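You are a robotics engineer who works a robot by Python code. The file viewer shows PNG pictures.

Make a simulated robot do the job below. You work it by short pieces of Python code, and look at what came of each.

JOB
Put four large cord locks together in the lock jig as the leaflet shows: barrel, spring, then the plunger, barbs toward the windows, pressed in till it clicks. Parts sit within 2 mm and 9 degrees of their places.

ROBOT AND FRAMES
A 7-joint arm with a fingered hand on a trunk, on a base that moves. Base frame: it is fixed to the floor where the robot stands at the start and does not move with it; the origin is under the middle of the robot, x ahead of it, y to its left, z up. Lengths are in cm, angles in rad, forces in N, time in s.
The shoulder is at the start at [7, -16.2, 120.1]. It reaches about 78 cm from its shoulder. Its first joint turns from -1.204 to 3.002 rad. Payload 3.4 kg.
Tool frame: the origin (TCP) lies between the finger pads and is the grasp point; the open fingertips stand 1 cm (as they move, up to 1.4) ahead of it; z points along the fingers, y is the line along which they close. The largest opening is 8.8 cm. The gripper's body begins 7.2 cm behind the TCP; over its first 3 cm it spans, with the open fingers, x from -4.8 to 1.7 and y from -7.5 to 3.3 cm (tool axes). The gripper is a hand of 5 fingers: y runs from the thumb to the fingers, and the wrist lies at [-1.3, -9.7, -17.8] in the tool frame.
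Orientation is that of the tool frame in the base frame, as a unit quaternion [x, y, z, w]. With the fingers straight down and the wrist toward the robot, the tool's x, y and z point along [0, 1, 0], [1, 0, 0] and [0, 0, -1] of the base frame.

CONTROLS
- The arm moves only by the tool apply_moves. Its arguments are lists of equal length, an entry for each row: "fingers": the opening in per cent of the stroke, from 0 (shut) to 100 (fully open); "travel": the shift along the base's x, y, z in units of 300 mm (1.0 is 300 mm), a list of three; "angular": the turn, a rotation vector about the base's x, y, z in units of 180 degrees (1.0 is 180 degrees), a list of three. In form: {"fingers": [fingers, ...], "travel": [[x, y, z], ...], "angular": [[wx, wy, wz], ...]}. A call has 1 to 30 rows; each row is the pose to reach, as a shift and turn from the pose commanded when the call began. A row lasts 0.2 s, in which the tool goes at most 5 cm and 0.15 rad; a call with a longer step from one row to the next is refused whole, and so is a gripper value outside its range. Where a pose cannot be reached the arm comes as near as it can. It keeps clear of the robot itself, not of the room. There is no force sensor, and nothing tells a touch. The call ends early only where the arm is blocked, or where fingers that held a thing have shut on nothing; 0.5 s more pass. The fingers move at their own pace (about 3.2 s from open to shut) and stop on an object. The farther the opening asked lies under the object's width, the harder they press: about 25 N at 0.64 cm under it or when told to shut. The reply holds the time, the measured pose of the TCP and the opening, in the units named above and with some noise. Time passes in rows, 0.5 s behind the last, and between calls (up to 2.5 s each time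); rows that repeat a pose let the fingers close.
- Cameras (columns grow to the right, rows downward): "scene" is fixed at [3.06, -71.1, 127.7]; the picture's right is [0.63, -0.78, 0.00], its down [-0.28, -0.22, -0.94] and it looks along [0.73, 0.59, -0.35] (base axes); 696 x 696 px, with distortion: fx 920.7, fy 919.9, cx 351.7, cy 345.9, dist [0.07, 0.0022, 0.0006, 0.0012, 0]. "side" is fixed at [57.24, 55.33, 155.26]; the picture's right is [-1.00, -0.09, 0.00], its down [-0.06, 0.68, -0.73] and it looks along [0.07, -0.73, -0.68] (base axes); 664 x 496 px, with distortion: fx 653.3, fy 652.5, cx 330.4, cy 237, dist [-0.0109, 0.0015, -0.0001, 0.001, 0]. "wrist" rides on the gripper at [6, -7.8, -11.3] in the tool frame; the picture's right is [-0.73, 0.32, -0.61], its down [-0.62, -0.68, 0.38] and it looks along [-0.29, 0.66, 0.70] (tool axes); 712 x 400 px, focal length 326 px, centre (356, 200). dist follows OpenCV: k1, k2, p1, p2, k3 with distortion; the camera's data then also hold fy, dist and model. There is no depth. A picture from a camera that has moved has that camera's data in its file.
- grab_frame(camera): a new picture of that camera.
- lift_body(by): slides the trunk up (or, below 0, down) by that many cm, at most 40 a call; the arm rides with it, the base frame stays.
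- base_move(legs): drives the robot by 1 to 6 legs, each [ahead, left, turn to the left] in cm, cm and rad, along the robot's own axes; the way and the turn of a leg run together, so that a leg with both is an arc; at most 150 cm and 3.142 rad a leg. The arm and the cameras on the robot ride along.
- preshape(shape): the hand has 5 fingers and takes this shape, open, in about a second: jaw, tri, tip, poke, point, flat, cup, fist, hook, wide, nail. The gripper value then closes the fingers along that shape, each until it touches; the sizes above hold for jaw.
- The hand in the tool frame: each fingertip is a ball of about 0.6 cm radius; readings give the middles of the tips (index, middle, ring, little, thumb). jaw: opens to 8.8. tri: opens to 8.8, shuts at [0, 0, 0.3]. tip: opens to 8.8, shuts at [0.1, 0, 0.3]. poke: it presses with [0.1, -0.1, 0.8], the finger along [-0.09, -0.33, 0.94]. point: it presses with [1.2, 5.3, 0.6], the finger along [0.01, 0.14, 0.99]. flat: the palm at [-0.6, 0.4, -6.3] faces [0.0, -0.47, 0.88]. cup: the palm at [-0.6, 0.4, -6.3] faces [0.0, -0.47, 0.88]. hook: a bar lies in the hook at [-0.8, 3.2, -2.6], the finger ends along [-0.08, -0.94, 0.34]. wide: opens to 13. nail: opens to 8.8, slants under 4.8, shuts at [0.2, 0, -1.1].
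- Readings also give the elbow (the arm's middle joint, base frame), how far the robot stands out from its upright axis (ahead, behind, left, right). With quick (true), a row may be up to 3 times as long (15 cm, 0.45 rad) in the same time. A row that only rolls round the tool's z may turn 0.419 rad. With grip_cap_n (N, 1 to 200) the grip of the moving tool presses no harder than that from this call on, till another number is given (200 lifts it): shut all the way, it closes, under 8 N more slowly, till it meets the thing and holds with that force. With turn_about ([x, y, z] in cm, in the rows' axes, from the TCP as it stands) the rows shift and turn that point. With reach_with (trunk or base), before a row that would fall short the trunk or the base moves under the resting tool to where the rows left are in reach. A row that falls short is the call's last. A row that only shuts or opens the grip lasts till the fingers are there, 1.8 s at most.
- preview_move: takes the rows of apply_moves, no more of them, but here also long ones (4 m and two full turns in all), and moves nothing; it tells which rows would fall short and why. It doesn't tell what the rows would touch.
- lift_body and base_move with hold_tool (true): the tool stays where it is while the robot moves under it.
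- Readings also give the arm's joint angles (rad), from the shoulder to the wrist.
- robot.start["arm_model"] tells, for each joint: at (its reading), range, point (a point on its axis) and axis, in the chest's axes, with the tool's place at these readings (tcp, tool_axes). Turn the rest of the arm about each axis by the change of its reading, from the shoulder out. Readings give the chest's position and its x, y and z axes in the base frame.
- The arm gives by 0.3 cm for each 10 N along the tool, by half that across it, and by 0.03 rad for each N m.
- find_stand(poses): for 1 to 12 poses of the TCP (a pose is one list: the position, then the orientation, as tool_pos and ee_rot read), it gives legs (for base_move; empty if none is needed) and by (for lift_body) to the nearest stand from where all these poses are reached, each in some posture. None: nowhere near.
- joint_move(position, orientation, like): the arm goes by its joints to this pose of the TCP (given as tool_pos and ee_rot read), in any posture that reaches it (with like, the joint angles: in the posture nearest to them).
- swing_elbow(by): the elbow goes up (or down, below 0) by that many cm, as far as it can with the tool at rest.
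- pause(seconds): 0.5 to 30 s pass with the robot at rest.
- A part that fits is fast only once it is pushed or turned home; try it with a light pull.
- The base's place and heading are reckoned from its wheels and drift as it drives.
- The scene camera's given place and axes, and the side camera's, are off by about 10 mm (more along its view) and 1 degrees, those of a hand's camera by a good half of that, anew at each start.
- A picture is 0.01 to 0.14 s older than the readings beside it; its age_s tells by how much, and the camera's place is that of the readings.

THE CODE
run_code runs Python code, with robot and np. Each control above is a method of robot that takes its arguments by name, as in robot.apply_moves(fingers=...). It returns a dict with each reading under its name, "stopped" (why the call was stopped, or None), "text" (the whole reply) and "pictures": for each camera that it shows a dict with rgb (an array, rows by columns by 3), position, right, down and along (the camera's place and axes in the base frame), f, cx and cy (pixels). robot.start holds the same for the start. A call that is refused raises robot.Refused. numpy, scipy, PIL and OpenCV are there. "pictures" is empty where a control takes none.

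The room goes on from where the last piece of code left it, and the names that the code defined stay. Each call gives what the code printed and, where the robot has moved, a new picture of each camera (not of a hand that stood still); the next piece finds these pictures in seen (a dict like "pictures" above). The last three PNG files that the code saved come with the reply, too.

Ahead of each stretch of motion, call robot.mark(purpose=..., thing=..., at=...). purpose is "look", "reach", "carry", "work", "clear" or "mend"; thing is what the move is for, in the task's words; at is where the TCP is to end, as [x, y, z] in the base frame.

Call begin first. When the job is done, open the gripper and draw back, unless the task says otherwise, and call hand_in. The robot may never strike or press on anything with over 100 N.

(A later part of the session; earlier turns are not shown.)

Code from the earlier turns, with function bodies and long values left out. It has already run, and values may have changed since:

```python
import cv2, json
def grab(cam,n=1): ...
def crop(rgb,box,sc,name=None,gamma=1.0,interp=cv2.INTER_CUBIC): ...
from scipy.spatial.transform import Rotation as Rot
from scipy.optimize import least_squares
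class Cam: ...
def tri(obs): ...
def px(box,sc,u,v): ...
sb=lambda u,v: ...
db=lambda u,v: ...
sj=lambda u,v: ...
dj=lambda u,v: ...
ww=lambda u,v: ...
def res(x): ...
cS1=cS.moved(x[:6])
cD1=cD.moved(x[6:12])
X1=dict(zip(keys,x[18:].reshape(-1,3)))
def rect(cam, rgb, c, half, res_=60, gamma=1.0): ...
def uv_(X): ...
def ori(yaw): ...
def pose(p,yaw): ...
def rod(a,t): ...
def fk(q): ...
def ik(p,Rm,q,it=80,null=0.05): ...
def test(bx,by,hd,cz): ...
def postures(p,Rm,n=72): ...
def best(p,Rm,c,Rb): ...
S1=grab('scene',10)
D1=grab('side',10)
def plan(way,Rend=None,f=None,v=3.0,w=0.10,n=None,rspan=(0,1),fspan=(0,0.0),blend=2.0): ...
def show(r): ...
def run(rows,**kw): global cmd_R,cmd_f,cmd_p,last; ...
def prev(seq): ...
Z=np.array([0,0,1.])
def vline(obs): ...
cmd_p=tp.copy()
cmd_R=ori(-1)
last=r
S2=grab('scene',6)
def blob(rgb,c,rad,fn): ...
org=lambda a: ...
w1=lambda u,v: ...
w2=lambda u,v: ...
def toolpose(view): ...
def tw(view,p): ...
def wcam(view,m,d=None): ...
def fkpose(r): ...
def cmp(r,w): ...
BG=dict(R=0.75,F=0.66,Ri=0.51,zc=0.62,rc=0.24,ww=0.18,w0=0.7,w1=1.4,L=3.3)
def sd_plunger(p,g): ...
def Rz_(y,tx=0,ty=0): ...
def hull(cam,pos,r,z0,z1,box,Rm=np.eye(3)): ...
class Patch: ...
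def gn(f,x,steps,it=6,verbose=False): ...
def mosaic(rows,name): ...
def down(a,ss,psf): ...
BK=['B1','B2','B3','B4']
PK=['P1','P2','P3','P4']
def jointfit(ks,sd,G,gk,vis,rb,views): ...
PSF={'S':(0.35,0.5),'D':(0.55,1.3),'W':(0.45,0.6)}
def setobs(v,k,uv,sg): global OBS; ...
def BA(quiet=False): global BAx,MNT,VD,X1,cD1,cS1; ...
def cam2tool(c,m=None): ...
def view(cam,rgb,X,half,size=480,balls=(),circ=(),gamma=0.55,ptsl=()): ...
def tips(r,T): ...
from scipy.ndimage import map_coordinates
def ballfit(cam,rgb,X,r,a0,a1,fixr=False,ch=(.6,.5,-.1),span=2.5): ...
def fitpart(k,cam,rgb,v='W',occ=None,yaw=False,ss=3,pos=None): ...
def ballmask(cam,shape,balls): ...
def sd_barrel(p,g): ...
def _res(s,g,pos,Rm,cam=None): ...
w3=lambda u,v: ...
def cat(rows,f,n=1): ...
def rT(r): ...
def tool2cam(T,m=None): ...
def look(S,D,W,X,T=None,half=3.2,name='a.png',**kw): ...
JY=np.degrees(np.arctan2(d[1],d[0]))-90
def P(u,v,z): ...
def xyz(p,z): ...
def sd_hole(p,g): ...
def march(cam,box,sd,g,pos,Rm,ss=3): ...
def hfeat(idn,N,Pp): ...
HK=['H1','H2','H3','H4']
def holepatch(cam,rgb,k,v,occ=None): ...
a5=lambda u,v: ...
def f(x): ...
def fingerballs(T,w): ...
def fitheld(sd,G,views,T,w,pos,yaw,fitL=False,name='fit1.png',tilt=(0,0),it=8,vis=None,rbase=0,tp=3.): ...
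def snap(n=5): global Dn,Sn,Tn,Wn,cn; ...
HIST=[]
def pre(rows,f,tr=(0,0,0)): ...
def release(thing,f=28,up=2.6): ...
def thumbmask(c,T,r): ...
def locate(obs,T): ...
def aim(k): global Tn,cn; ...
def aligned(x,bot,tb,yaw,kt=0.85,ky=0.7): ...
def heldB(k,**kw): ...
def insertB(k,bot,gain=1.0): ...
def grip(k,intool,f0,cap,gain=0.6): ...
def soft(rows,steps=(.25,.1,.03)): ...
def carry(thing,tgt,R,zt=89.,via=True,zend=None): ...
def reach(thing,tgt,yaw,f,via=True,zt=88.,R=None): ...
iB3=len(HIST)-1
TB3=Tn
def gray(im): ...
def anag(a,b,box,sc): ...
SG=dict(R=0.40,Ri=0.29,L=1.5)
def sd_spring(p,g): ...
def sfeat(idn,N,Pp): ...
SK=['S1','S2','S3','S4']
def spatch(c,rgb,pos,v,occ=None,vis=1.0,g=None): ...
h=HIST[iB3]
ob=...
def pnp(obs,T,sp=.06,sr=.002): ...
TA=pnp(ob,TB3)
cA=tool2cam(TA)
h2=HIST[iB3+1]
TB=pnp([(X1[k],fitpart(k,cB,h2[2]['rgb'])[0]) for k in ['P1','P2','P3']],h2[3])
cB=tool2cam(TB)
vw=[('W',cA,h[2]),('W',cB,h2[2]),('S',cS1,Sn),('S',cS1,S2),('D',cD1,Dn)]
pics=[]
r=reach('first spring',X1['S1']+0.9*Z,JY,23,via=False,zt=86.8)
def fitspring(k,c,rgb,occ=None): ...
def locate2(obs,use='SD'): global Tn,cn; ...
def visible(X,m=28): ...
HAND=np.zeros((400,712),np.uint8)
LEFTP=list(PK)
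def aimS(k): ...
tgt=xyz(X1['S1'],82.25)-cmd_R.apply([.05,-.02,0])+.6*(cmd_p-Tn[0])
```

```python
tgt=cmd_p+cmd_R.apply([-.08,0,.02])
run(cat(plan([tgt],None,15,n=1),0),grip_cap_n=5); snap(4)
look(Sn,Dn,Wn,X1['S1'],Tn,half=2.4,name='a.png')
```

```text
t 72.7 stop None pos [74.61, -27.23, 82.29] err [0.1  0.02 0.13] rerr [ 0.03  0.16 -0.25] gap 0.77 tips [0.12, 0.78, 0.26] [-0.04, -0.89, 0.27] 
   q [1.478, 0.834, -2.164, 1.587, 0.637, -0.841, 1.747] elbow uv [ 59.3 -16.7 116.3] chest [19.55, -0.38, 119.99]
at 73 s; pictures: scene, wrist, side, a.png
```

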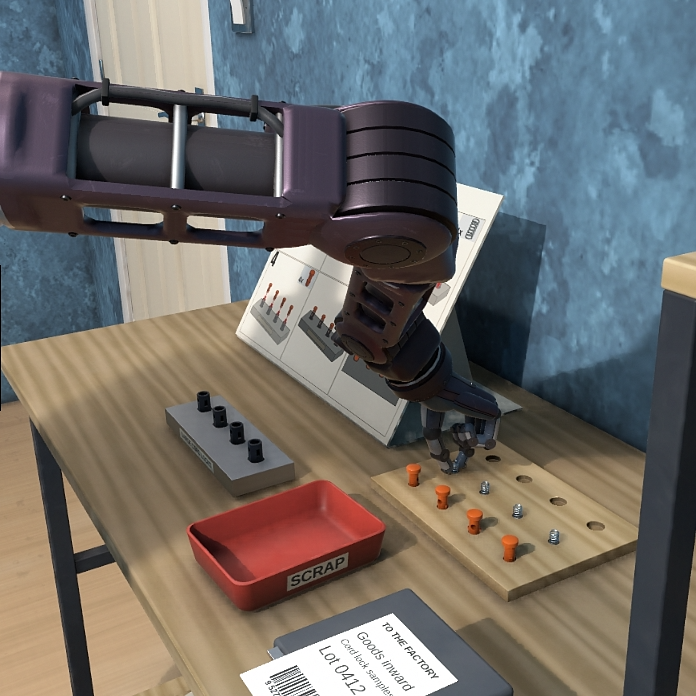

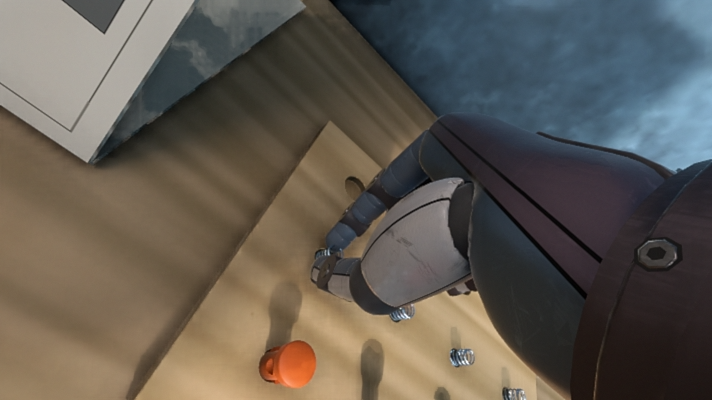

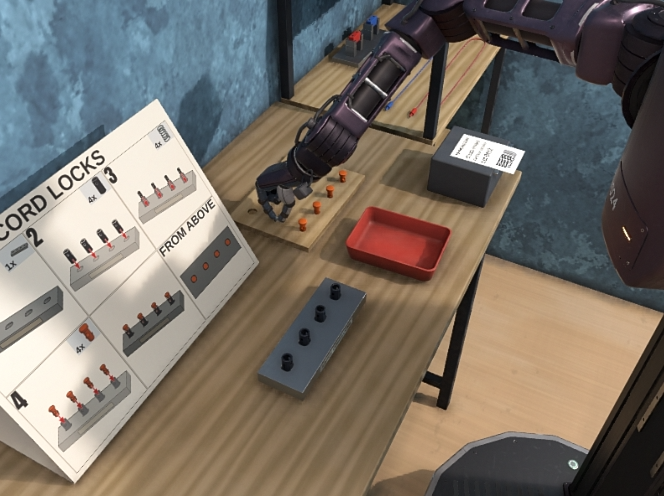

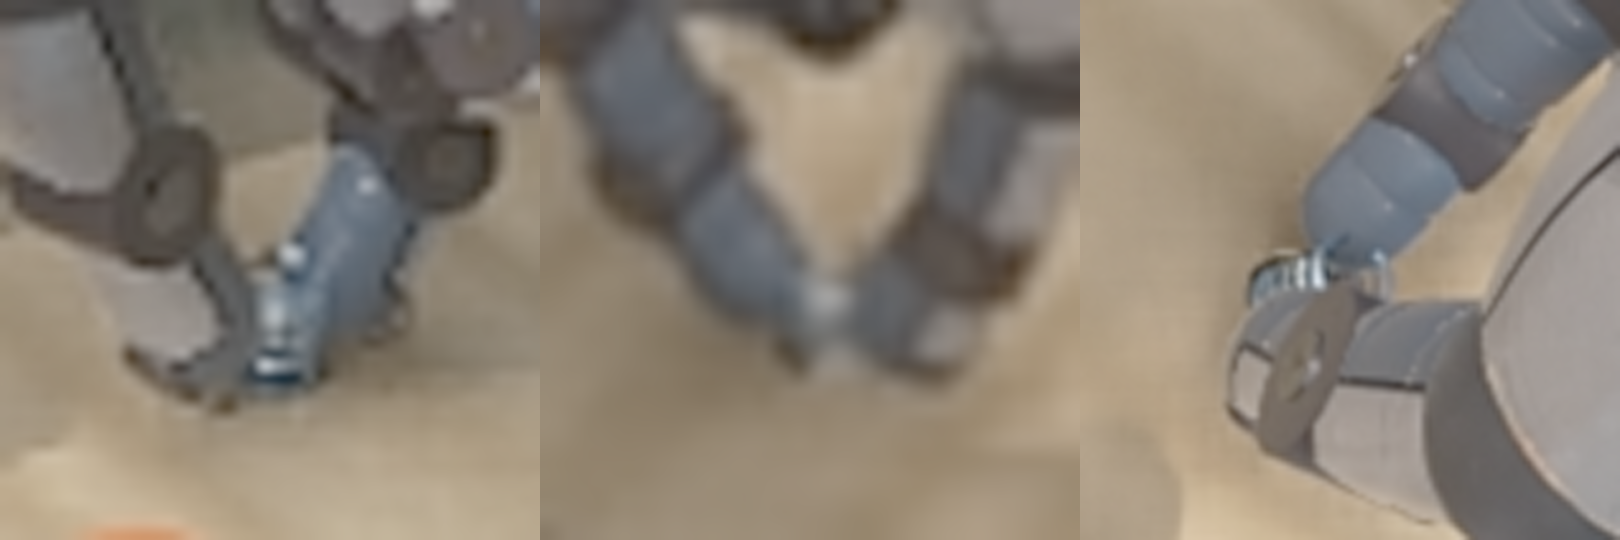

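```python
TOP={}; JYAW={}
for k in HK:
    x,bot=fitheld(sd_barrel,BG,[('S',cS1,Sn,S1),('D',cD1,Dn,D1),('S',cS1,HIST[-3][0],S1),('D',cD1,HIST[-3][1],D1)],None,1.35,X1[k]+2.02*Z,JY,name=None,vis=2.0,rbase=.75,tp=.3); TOP[k]=x[:3]; JYAW[k]=x[3]; print('   ',(x[:3]-X1[k]).round(2))
robot.mark(purpose='carry',thing='first spring',at=(TOP['H1']+Z).round(1).tolist())
run(plan([cmd_p+1.5*Z],v=.5)); snap(4)
look(Sn,Dn,Wn,X1['S1']+.7*Z,Tn,half=2.4,name='a.png')
```

```text
top [68.28  3.25 84.19] yaw,tilt [-25.2  -0.1  -0.4] L 3.17 bot [68.3   3.25 81.03] rms 0.54
    [-0.04  0.03  2.  ]
top [66.52 -1.22 84.2 ] yaw,tilt [-23.6  -0.8  -0.8] L 3.17 bot [66.56 -1.26 81.03] rms 0.71
    [-0.04  0.01  2.  ]
top [64.8  -5.68 84.18] yaw,tilt [-22.7  -0.2   0.1] L 3.17 bot [64.79 -5.69 81.02] rms 0.63
    [0.   0.02 1.97]
top [ 63.01 -10.14  84.19] yaw,tilt [-22.3  -0.9   0.1] L 3.17 bot [ 63.   -10.19  81.03] rms 0.54
    [-0.03  0.03  1.99]
t 73.8 stop None pos [74.66, -27.24, 83.66] err [0.15 0.01 0.  ] rerr [ 0.03  0.16 -0.15] gap 0.51 tips [0.15, 0.63, 0.36] [-0.04, -0.89, 0.27] 
   q [1.513, 0.853, -2.159, 1.621, 0.663, -0.864, 1.719] elbow uv [ 59.1 -17.2 117. ] chest [19.54, -0.38, 119.99]
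at 74 s; pictures: scene, wrist, side, a.png
```

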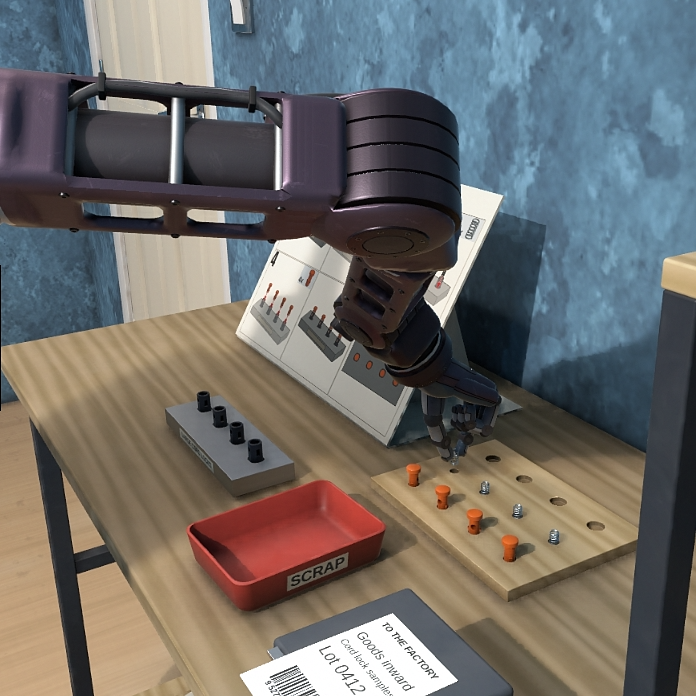

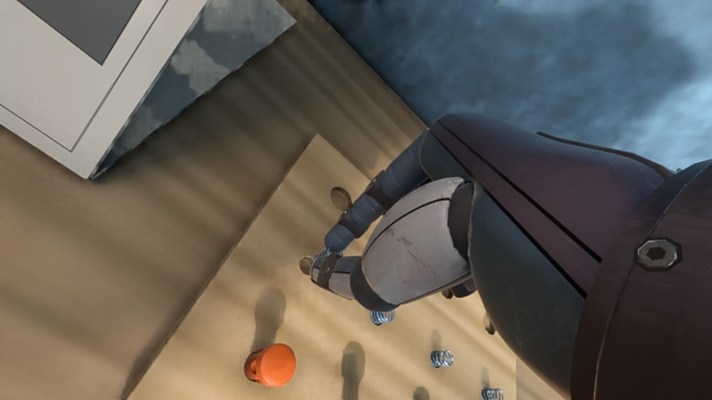

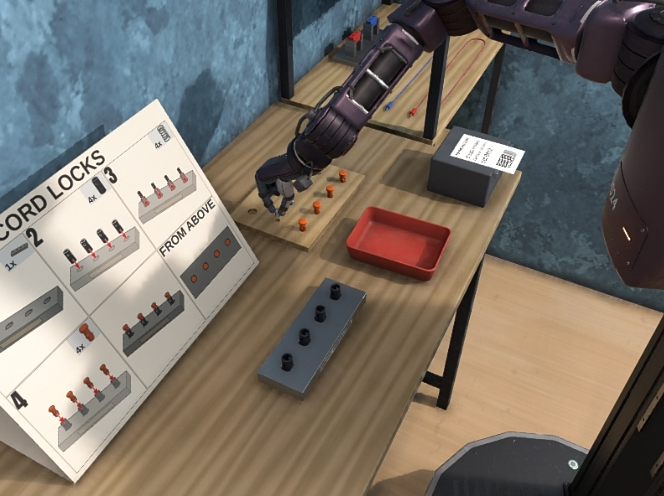

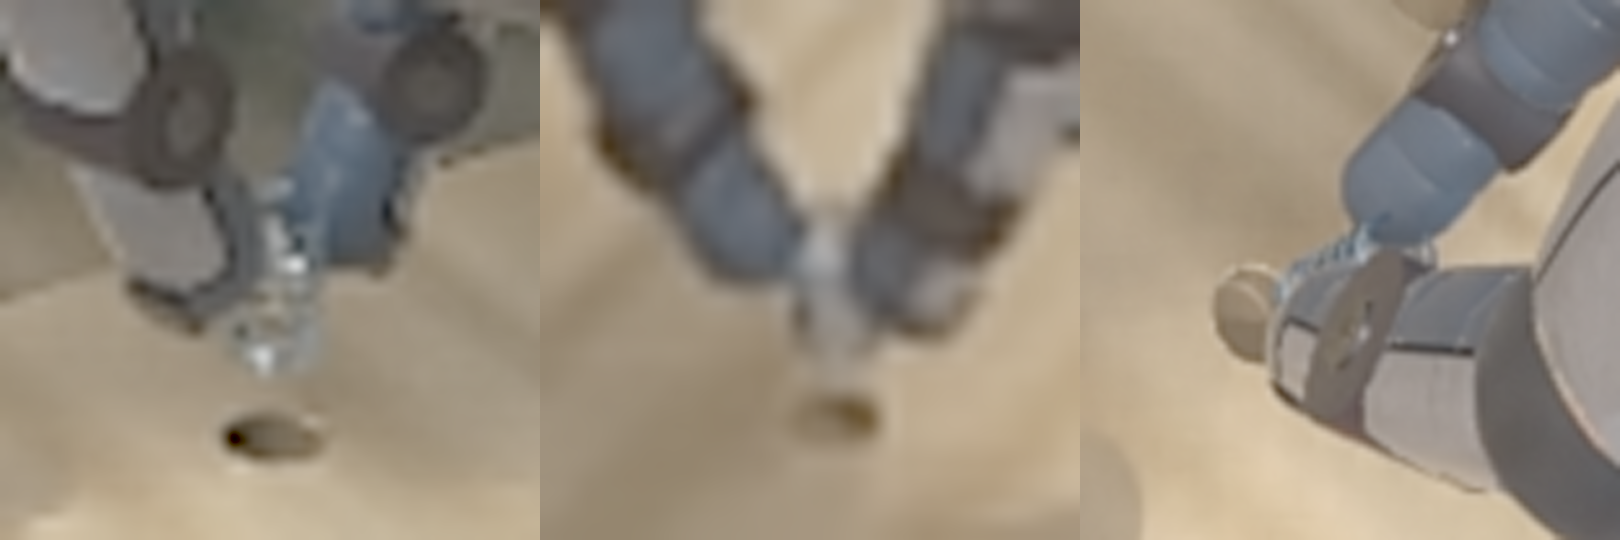

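```python
SBG,DBG=Sn,Dn
carry('first spring',TOP['H1']+[-.02,-.05,2.1],ori(JY),zt=87.3,via=True,zend=88); snap()
look(Sn,Dn,Wn,TOP['H1']+.8*Z,Tn,half=2.4,name='a.png',circ=[(TOP['H1'],.5),(Tn[0]-1.6*Z,.385),(Tn[0],.385)])
```

```text
t 77.9 stop None pos [68.16, 3.32, 86.34] err [-0.1   0.12  0.05] rerr [0.13 0.22 0.26] gap 0.71 tips [0.15, 0.63, 0.36] [0.09, -1.0, 0.23] 
   q [1.593, 0.068, -2.183, 1.7, 0.92, -1.326, 2.276] elbow uv [ 59.4   6.4 119.2] chest [19.54, -0.17, 120.18]
at 78 s; pictures: scene, wrist, side, a.png
```

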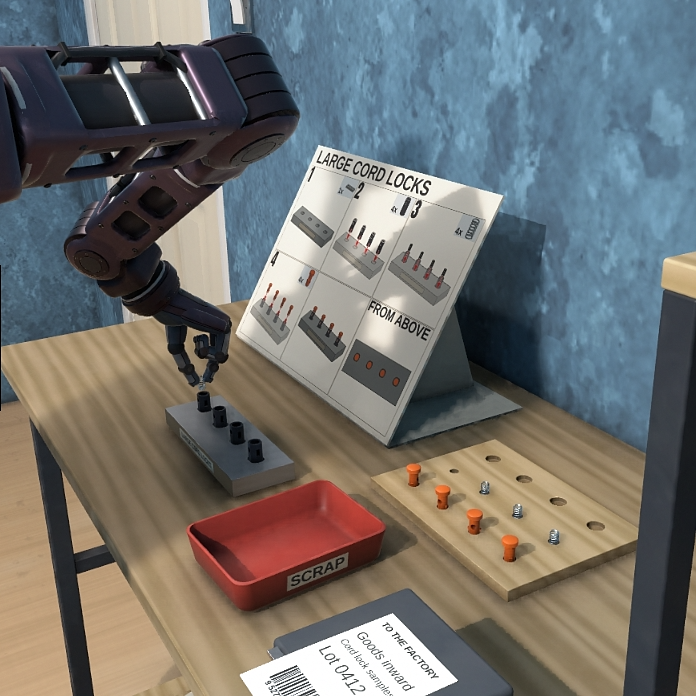

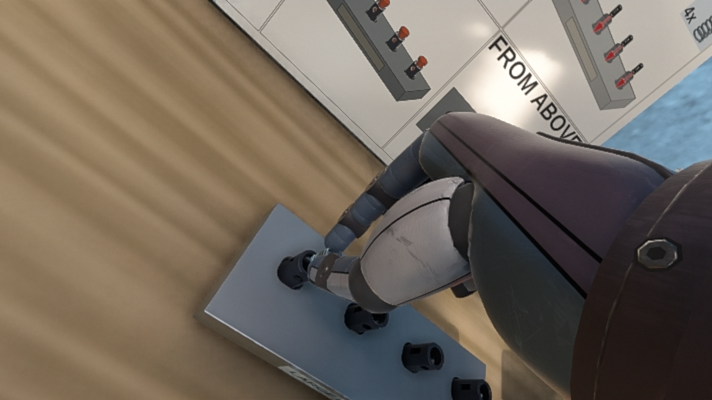

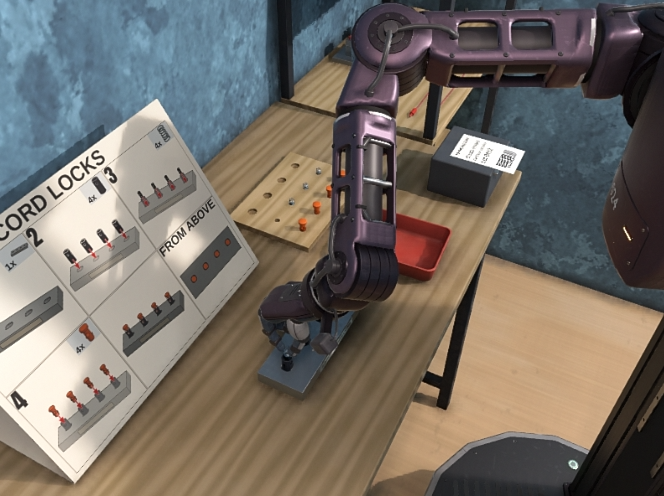

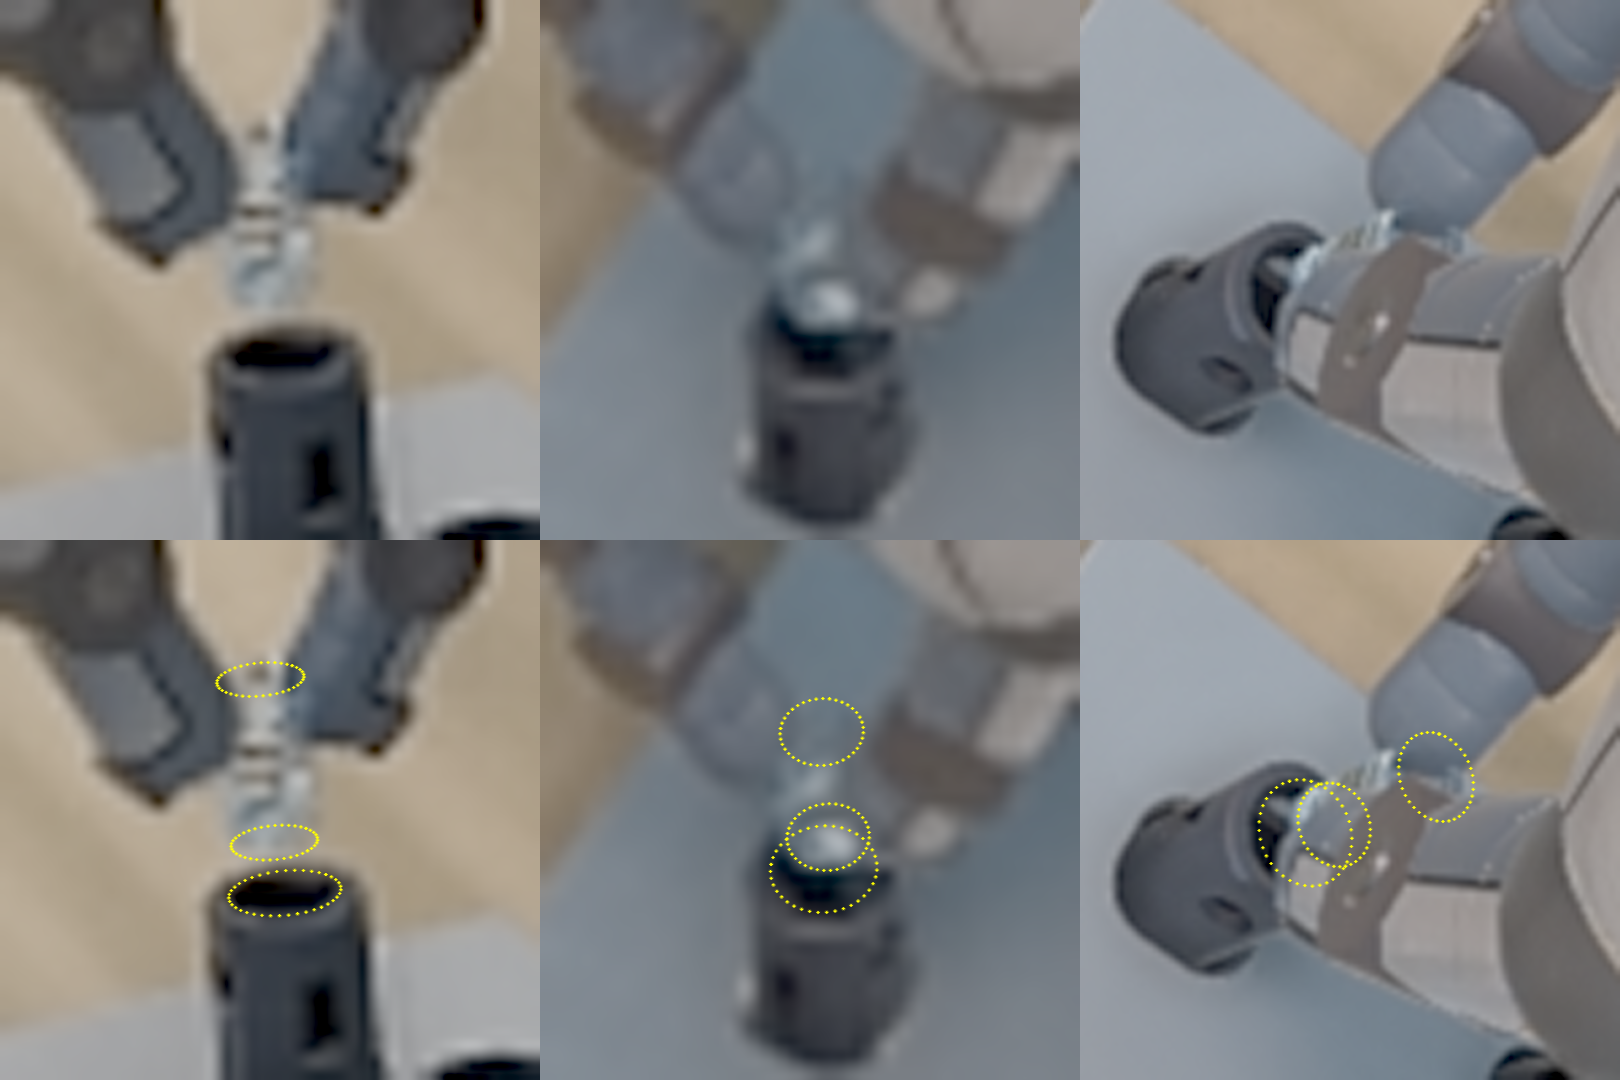

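```python
def fitjigbarrel(k,c,rgb,occ=None,yaw=False):
    pos=TOP[k]
    for rep in range(2):
        pa=Patch(c,rgb,sd_barrel,BG,pos,2.0,rbase=0,ss=3,sig=PSF['W'],occ=occ)
        pa.m&=~(hull(c,pos,1.0,-1.95,-2.05,pa.box)&~hull(c,pos,.62,0,-1.7,pa.box))
        x,s,e=gn(lambda x:pa.res(dict(BG,L=2.15),pos+c.R[:,:2]@x[:2],Rz_(x[2] if yaw else JYAW[k])),[0,0]+[JYAW[k]]*yaw,[.03,.03]+[3]*yaw,it=8); pos=pos+c.R[:,:2]@x[:2]
    return c.proj(pos),(x[2] if yaw else None),e,pa
def edgepts(c,rgb,a,b,n=25,span=4):
    g=np.asarray(rgb,float); g=g[...,2]-.6*g[...,0]; out=[]
    for t in np.linspace(.06,.94,n):
        X=a+(b-a)*t; uv=c.proj(X)
        if not(6<uv[0]<705 and 6<uv[1]<393) or HAND[int(uv[1]),int(uv[0])]: continue
        d=c.proj(X+(b-a)*.01)-uv; nn=np.array([-d[1],d[0]])/np.linalg.norm(d); s=np.linspace(-span,span,81); q=uv+s[:,None]*nn
        v=np.abs(np.gradient(map_coordinates(g,q[:,::-1].T,order=1))); w=np.clip(v-v.max()*.4,0,None); out.append((X,uv+nn*(s@w/w.sum()),nn))
    return out
def locJ(skip=()):
    global Tn,cn
    ob=[(TOP[k],fitjigbarrel(k,cn,Wn['rgb'])[0]) for k in HK if k not in skip and visible(TOP[k],25)]
    ed=sum([edgepts(cn,Wn['rgb'],X1[a],X1[b],n) for a,b,n in [('J1','J4',8),('J4','J3',16),('J3','J2',8),('J2','J1',16)]],[])
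    T=Tn
    def TT(x): return (T[0]+x[:3],Rot.from_rotvec(x[3:]).as_matrix()@T[1])
    def f(x): c=tool2cam(TT(x)); return np.concatenate([(c.proj(X)-uv)/.35 for X,uv in ob]+[[(c.proj(X)-uv)@nn/1.8 for X,uv,nn in ed],x[:3]/.06,x[3:]/.002])
    o=least_squares(f,np.zeros(6),x_scale=[.05]*3+[.002]*3,loss='soft_l1'); Tn=TT(o.x); cn=tool2cam(Tn)
    print('locJ',Tn[0].round(2),'d',o.x[:3].round(2),'cmd-tool',(cmd_p-Tn[0]).round(2),'res',(o.fun[:2*len(ob)]*.35).round(1),'edge',np.round(np.abs(o.fun[2*len(ob):-6]).mean()*1.8,2))
def heldS(k,p0=(.08,0,.03),L=1.5):
    pos=Tn[0]+Tn[1]@np.array(p0); ps=[]
    for v,c,im,bg in [('S',cS1,Sn,SBG),('D',cD1,Dn,DBG),('W',cn,Wn,None)]:
        fb=[(p,r-.13) for p,r in fingerballs(Tn,.45)]; occ=ballmask(c,im['rgb'].shape,fb)
        pa=Patch(c,im['rgb'],sd_spring,SG,pos,L+.1,rbase=0,occ=occ,ss=4,sig=(.6,0),bg=None if bg is None else bg['rgb']); pa.feat=lambda idn,N,Pp:[idn>=0,(idn>=0)*Pp[...,2]*.3]
        pa.m&=hull(c,pos,.72,-.3,-L-.15,pa.box)
        if v=='W': pa.poly=[pa.poly[0],hull(c,TOP[k],.71,0,-2,pa.box)*1.,hull(c,TOP[k],.5,0,-.01,pa.box)*1.]
        else: pa.poly=[pa.poly[0]]+pa.poly[6:]
        ps.append(pa)
    g=dict(SG,L=L,Ri=0.0)
    f=lambda y:np.concatenate([pa.res(g,pos+y[:3],Rz_(0,*y[3:]))*np.tile([.35,1.3,1.3],pa.m.sum()) for pa in ps]+[y[:3]/.08,y[3:]/2.5])
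    y,s,e=gn(f,np.zeros(5),[.04]*3+[2,2],it=8); top=pos+y[:3]; bot=top-Rz_(0,*y[3:])[:,2]*L
    print('spring top in tool',(Tn[1].T@(top-Tn[0])).round(2),'bot in tool',(Tn[1].T@(bot-Tn[0])).round(2),'tilt',y[3:].round(1),'bot-mouth',(bot-TOP[k]).round(2))
    look(Sn,Dn,Wn,TOP[k]+.8*Z,Tn,half=2.0,name='a.png',circ=[(TOP[k],.5),(bot,.385),(top,.385)])
    return top,bot
locJ(); top,bot=heldS('H1')
```

```text
locJ [68.29  3.22 86.3 ] d [ 0.08 -0.05 -0.01] cmd-tool [-0.03 -0.01 -0.01] res [-0.1 -0.1] edge 0.32
spring top in tool [0.12 0.19 0.04] bot in tool [ 0.08 -0.14  1.5 ] tilt [ 3.4 12.6] bot-mouth [-0.1   0.1   0.61]
at 78 s; pictures: a.png
```

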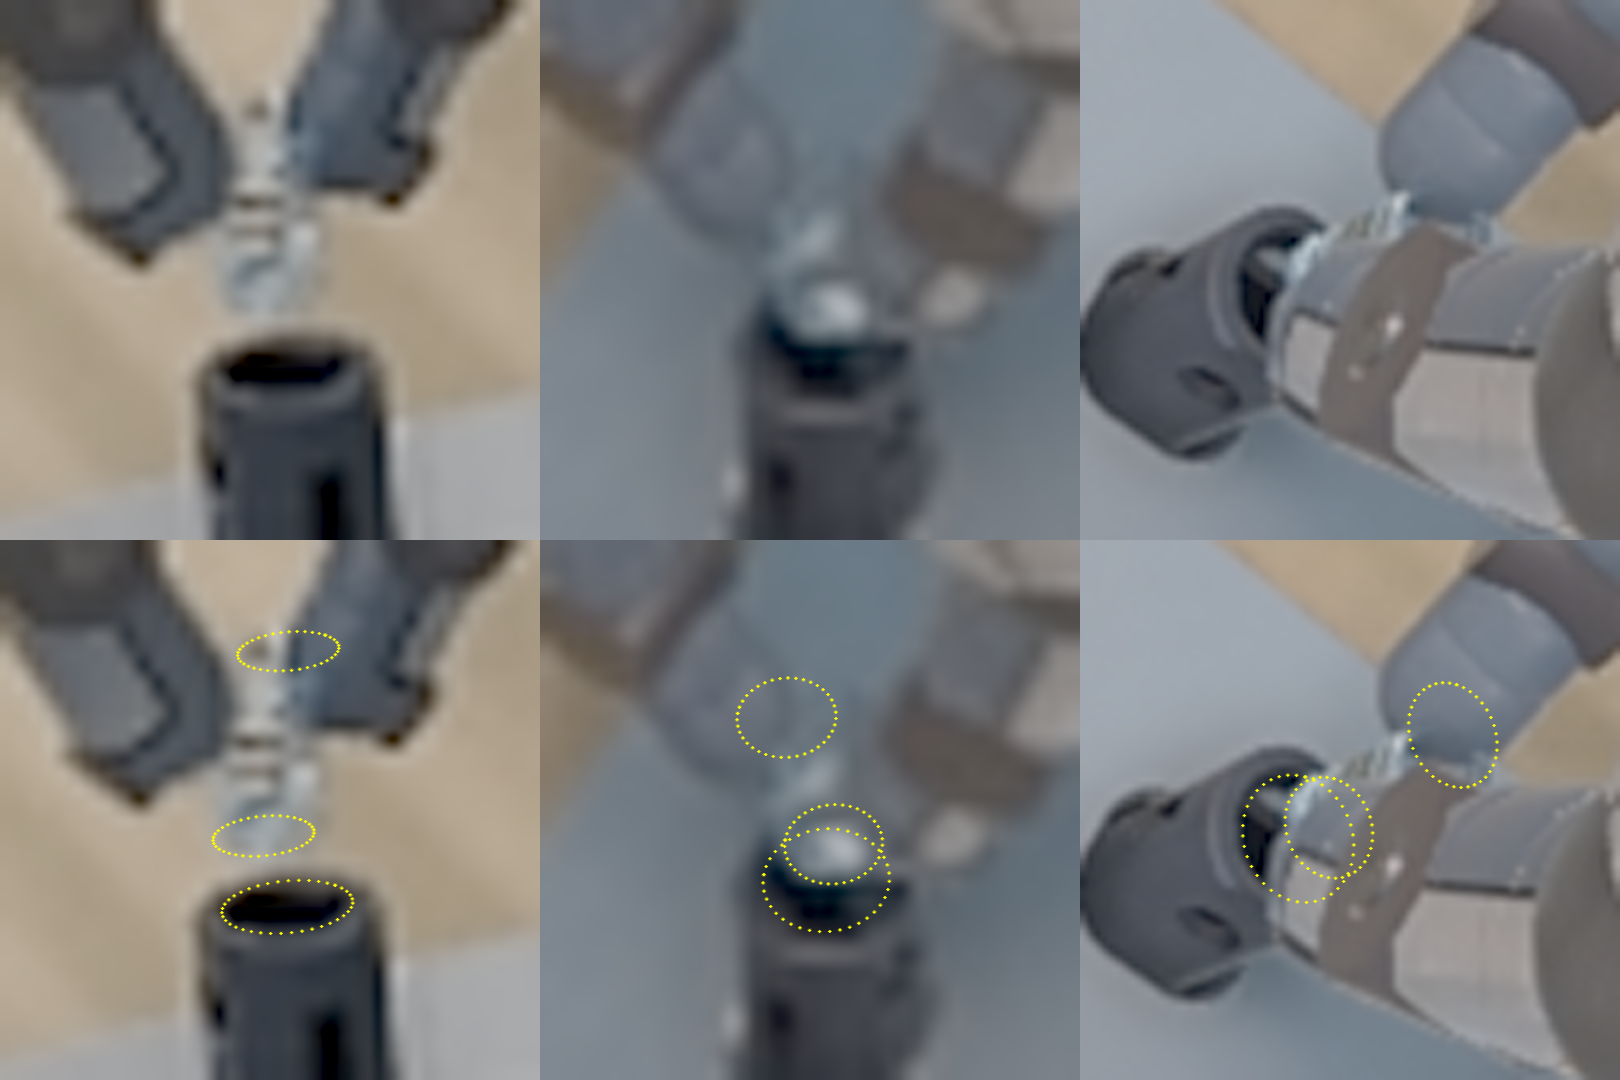

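```python
p0=cmd_p.copy(); dxy=np.array([.05,-.09,0])
run(plan([p0+dxy-.2*Z,p0+dxy-1.17*Z],v=.35,blend=.1)); snap(4); locJ()
look(Sn,Dn,Wn,TOP['H1']+.3*Z,Tn,half=2.0,name='a.png')
```

```text
t 79.3 stop None pos [68.23, 3.13, 85.11] err [-0.08  0.02 -0.01] rerr [0.13 0.22 0.26] gap 0.7 tips [0.15, 0.63, 0.36] [0.09, -1.0, 0.23] 
   q [1.566, 0.063, -2.192, 1.674, 0.897, -1.314, 2.278] elbow uv [ 59.3   6.6 118.5] chest [19.55, -0.18, 120.18]
locJ [68.38  3.12 85.11] d [ 0.13 -0.03 -0.01] cmd-tool [-0.07 -0.01  0.01] res [-0.  -0.1] edge 0.28
at 79 s; pictures: scene, wrist, side, a.png
```

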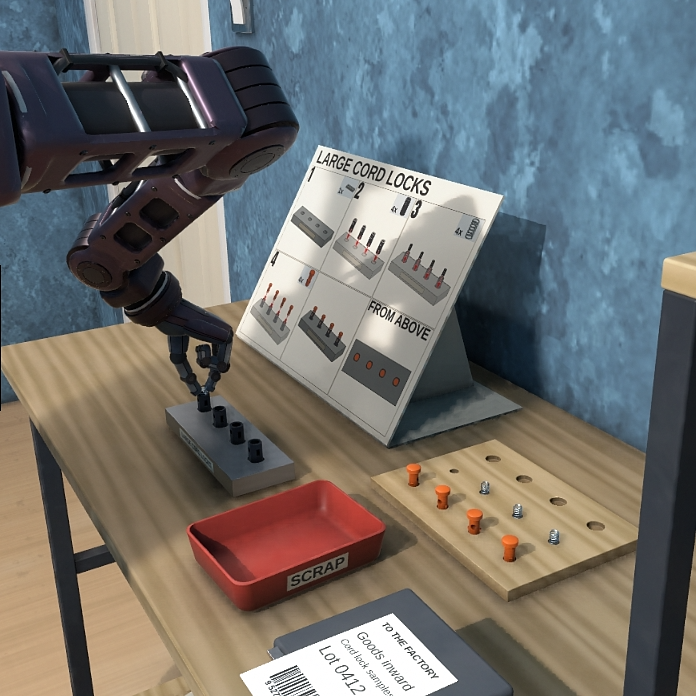

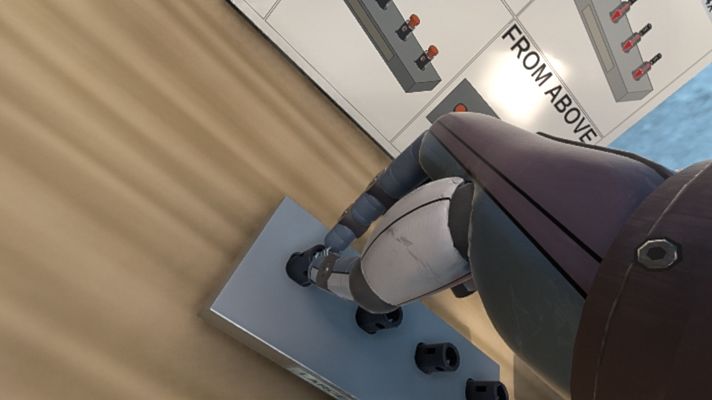

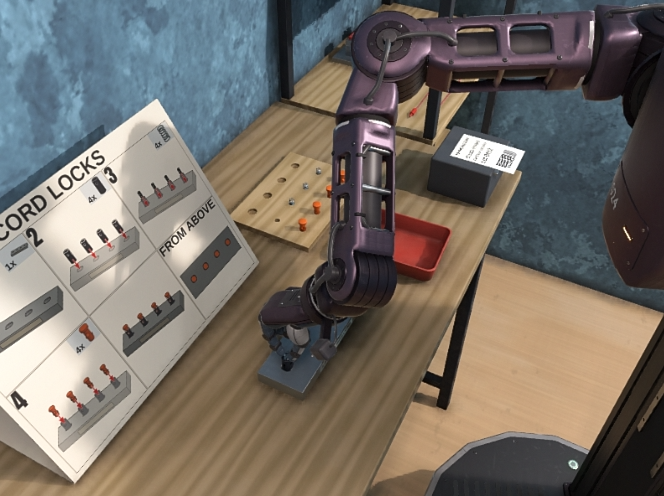

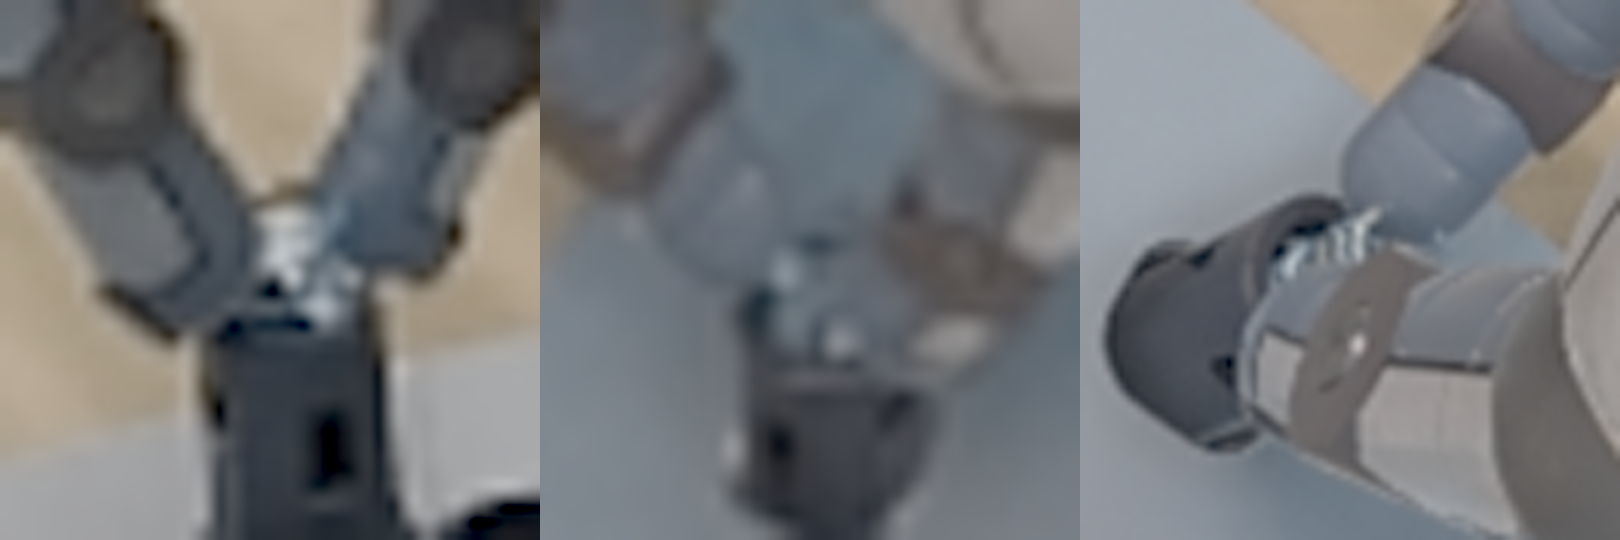

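```python
release('first spring',21,1.5); snap(4)
look(Sn,Dn,Wn,TOP['H1']-.5*Z,Tn,half=2.0,name='a.png')
```

```text
t 81.0 stop None pos [68.41, 3.24, 86.6] err [ 0.1   0.13 -0.02] rerr [0.19 0.13 0.26] gap 1.92 tips [-0.03, 1.54, 0.31] [0.01, -1.59, 0.23] 
   q [1.595, 0.072, -2.169, 1.7, 0.922, -1.333, 2.265] elbow uv [ 59.1   6.  119.2] chest [19.55, -0.18, 120.18]
at 81 s; pictures: scene, wrist, side, a.png
```

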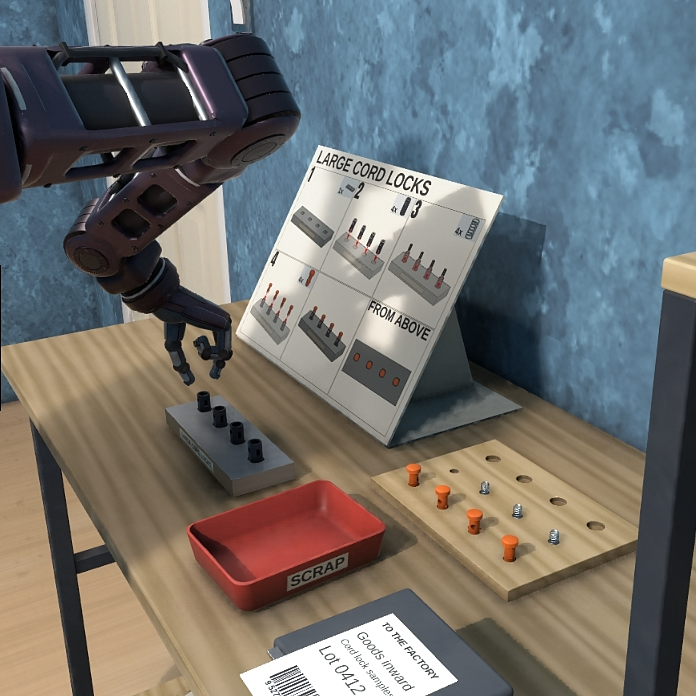

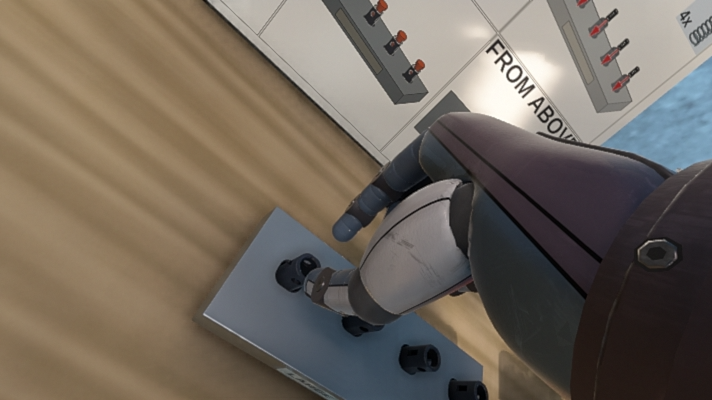

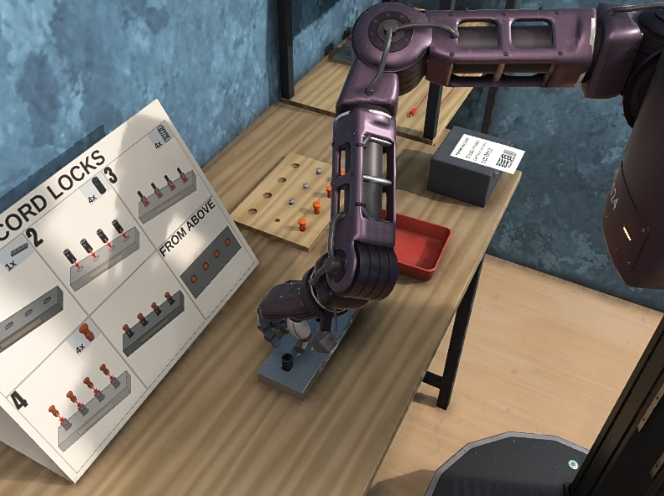

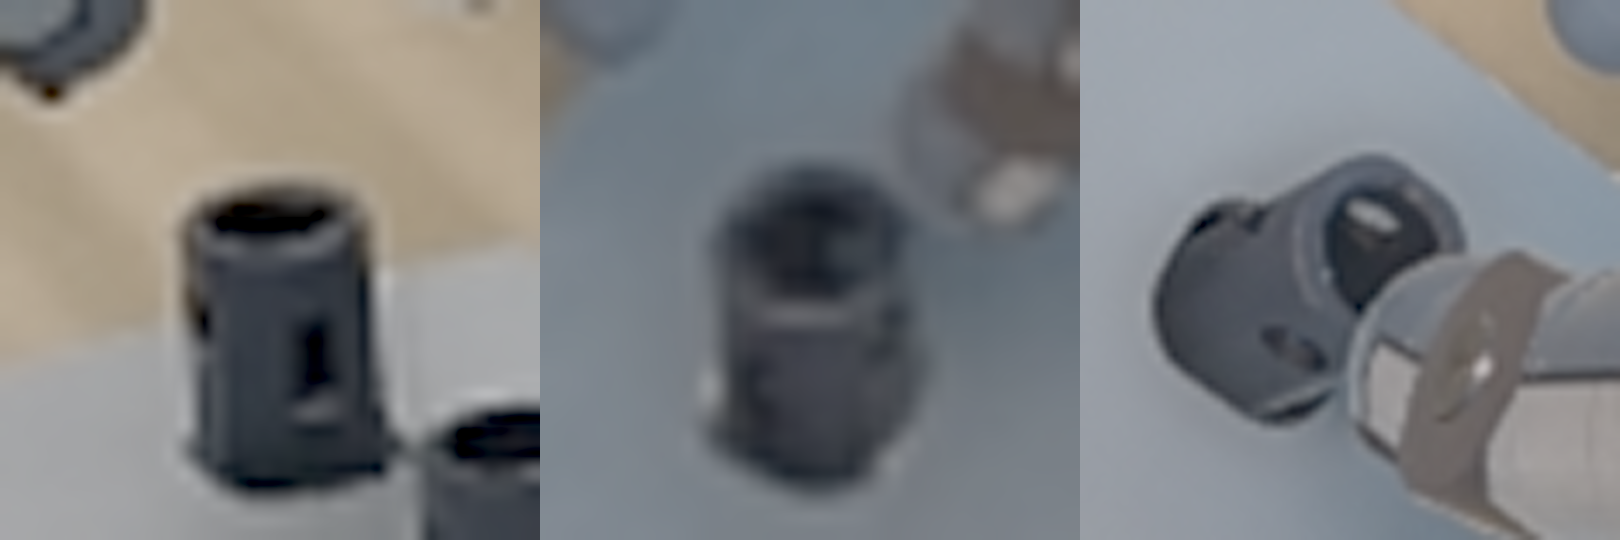

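```python
def reachS(thing,k,via):
    r=reach(thing,xyz(X1[k],82.6)+[-.09,.03,0],JY,21,via=via,zt=86.8)
    if r:
        snap(4); aimS(k)
        look(Sn,Dn,Wn,X1[k],Tn,half=2.4,name='a.png',circ=[(X1[k],.39)],balls=list(zip(tips(last,Tn),[.54,.58])))
reachS('second spring','S2',True)
```

```text
t 85.3 stop None pos [72.66, -31.85, 82.71] err [-0.01 -0.01  0.11] rerr [0.19 0.13 0.26] gap 1.95 tips [-0.03, 1.54, 0.31] [0.01, -1.59, 0.23] 
   q [1.478, 0.977, -2.154, 1.625, 0.609, -0.778, 1.663] elbow uv [ 57.2 -21.1 116.6] chest [19.47, -0.28, 120.09]
tool [ 72.59 -31.86  82.71] d [-0.04  0.01  0.02] index [0.   1.48 0.36] cmd-tool [ 0.08  0.02 -0.11] res [ 0.9  0.4 -0.8  0.5  0.1 -1.2  0.  -0.5 -0.6  1.8  0.6  0.2]
S2 in tool [0.05 0.16 0.5 ]
at 85 s; pictures: scene, wrist, side, a.png
```

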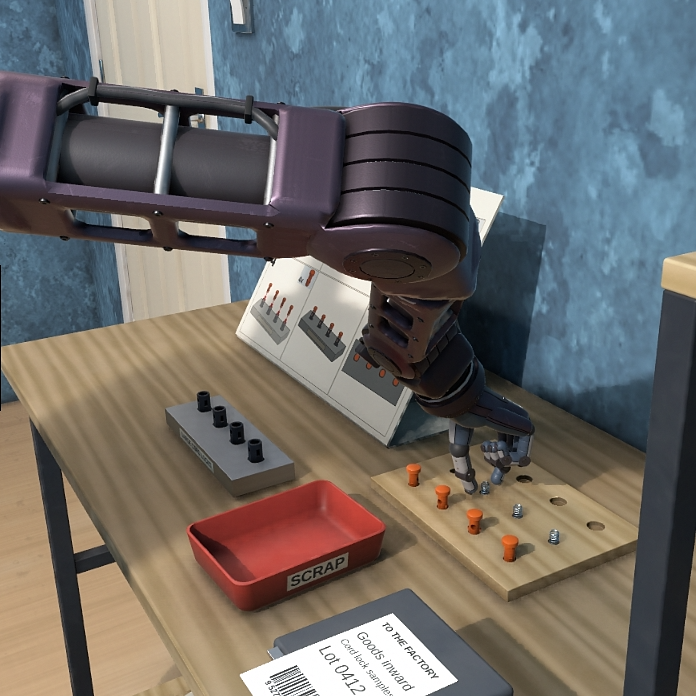

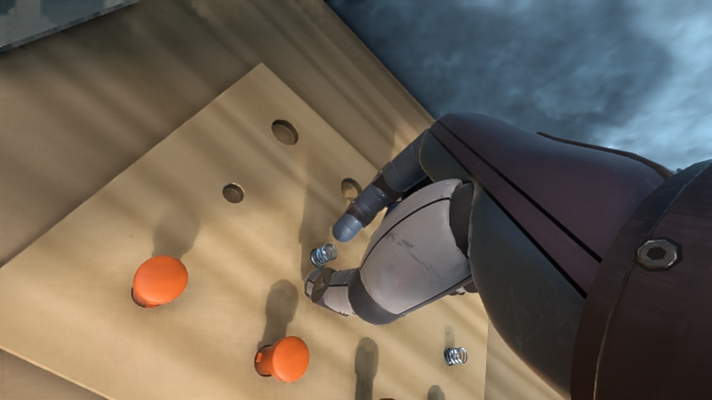

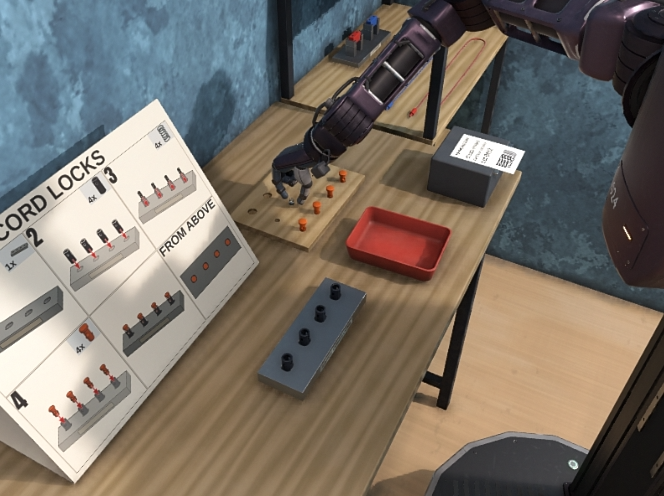

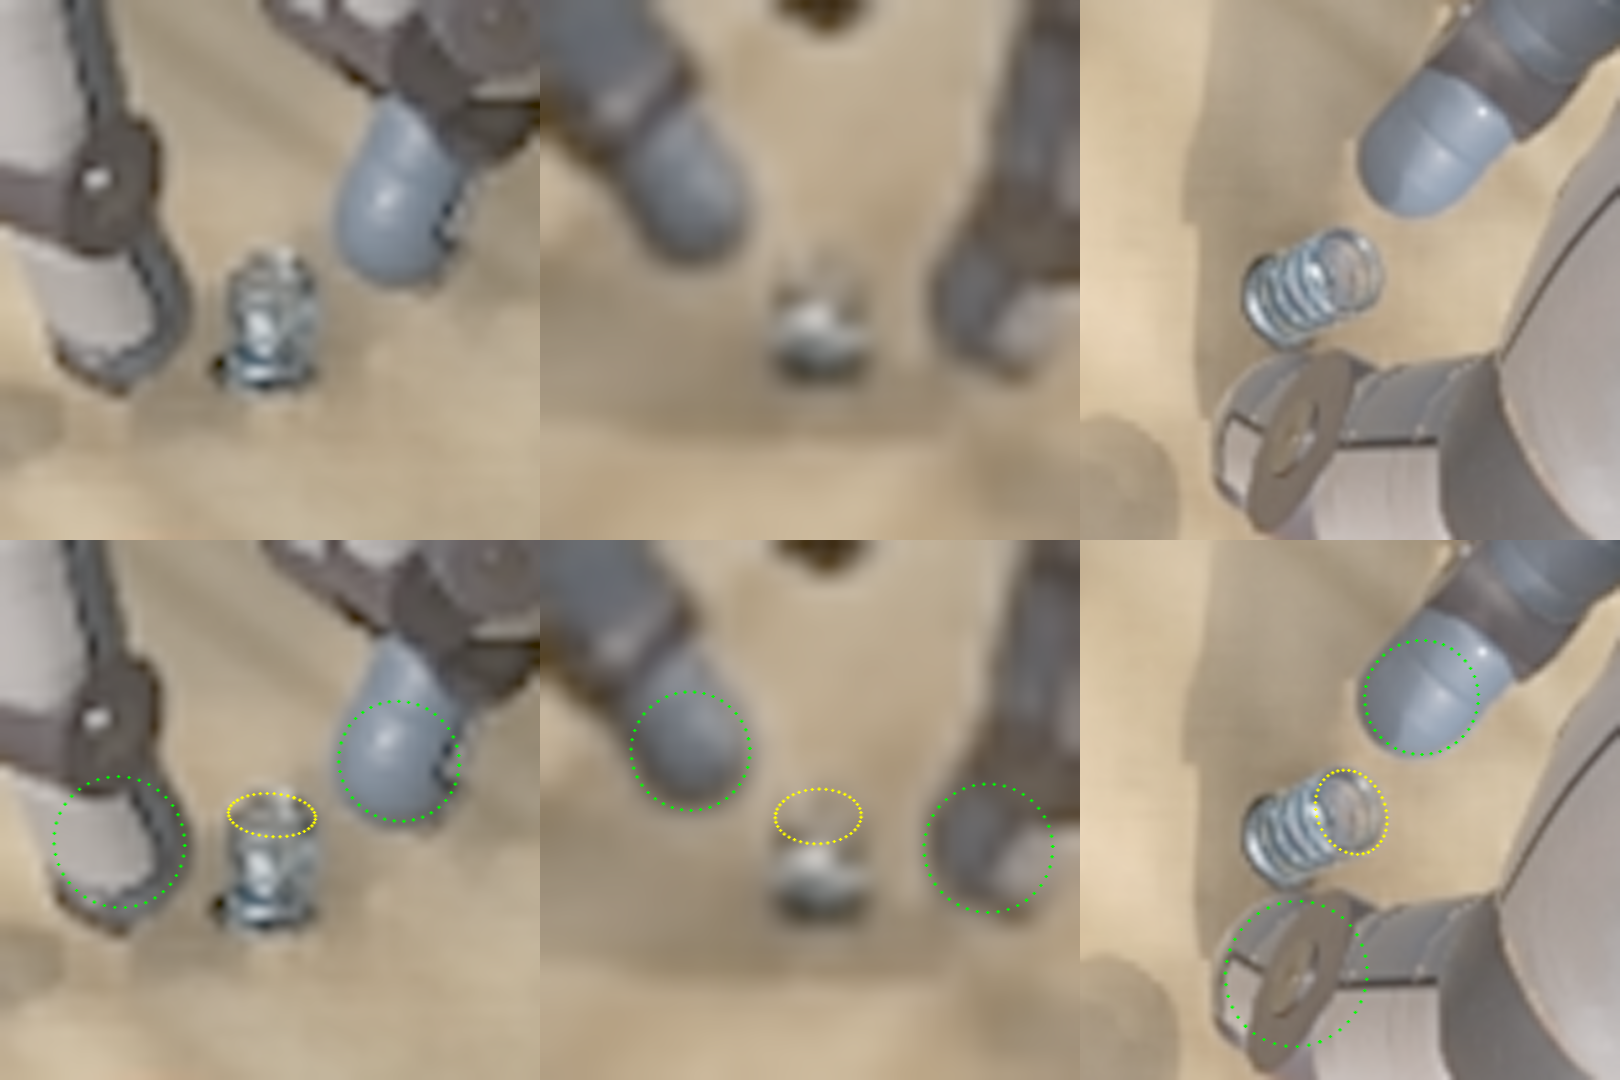

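```python
def gripS(k):
    tgt=X1[k]-cmd_R.apply([.05,-.03,0.01])+.8*(cmd_p-Tn[0])
    run(cat(plan([tgt],None,17,n=3),0),grip_cap_n=4.5); snap(3)
    look(Sn,Dn,Wn,X1[k],Tn,half=2.4,name='a.png')
WP=[(Wn,Tn)]
gripS('S2')
```

```text
t 87.3 stop None pos [72.74, -31.86, 82.26] err [-0.09  0.05  0.13] rerr [0.19 0.13 0.26] gap 0.43 tips [0.06, 0.77, 0.46] [0.03, -0.92, 0.22] 
   q [1.464, 0.969, -2.152, 1.607, 0.604, -0.77, 1.669] elbow uv [ 57.2 -20.6 116.7] chest [19.44, -0.27, 120.09]
at 87 s; pictures: scene, wrist, side, a.png
```

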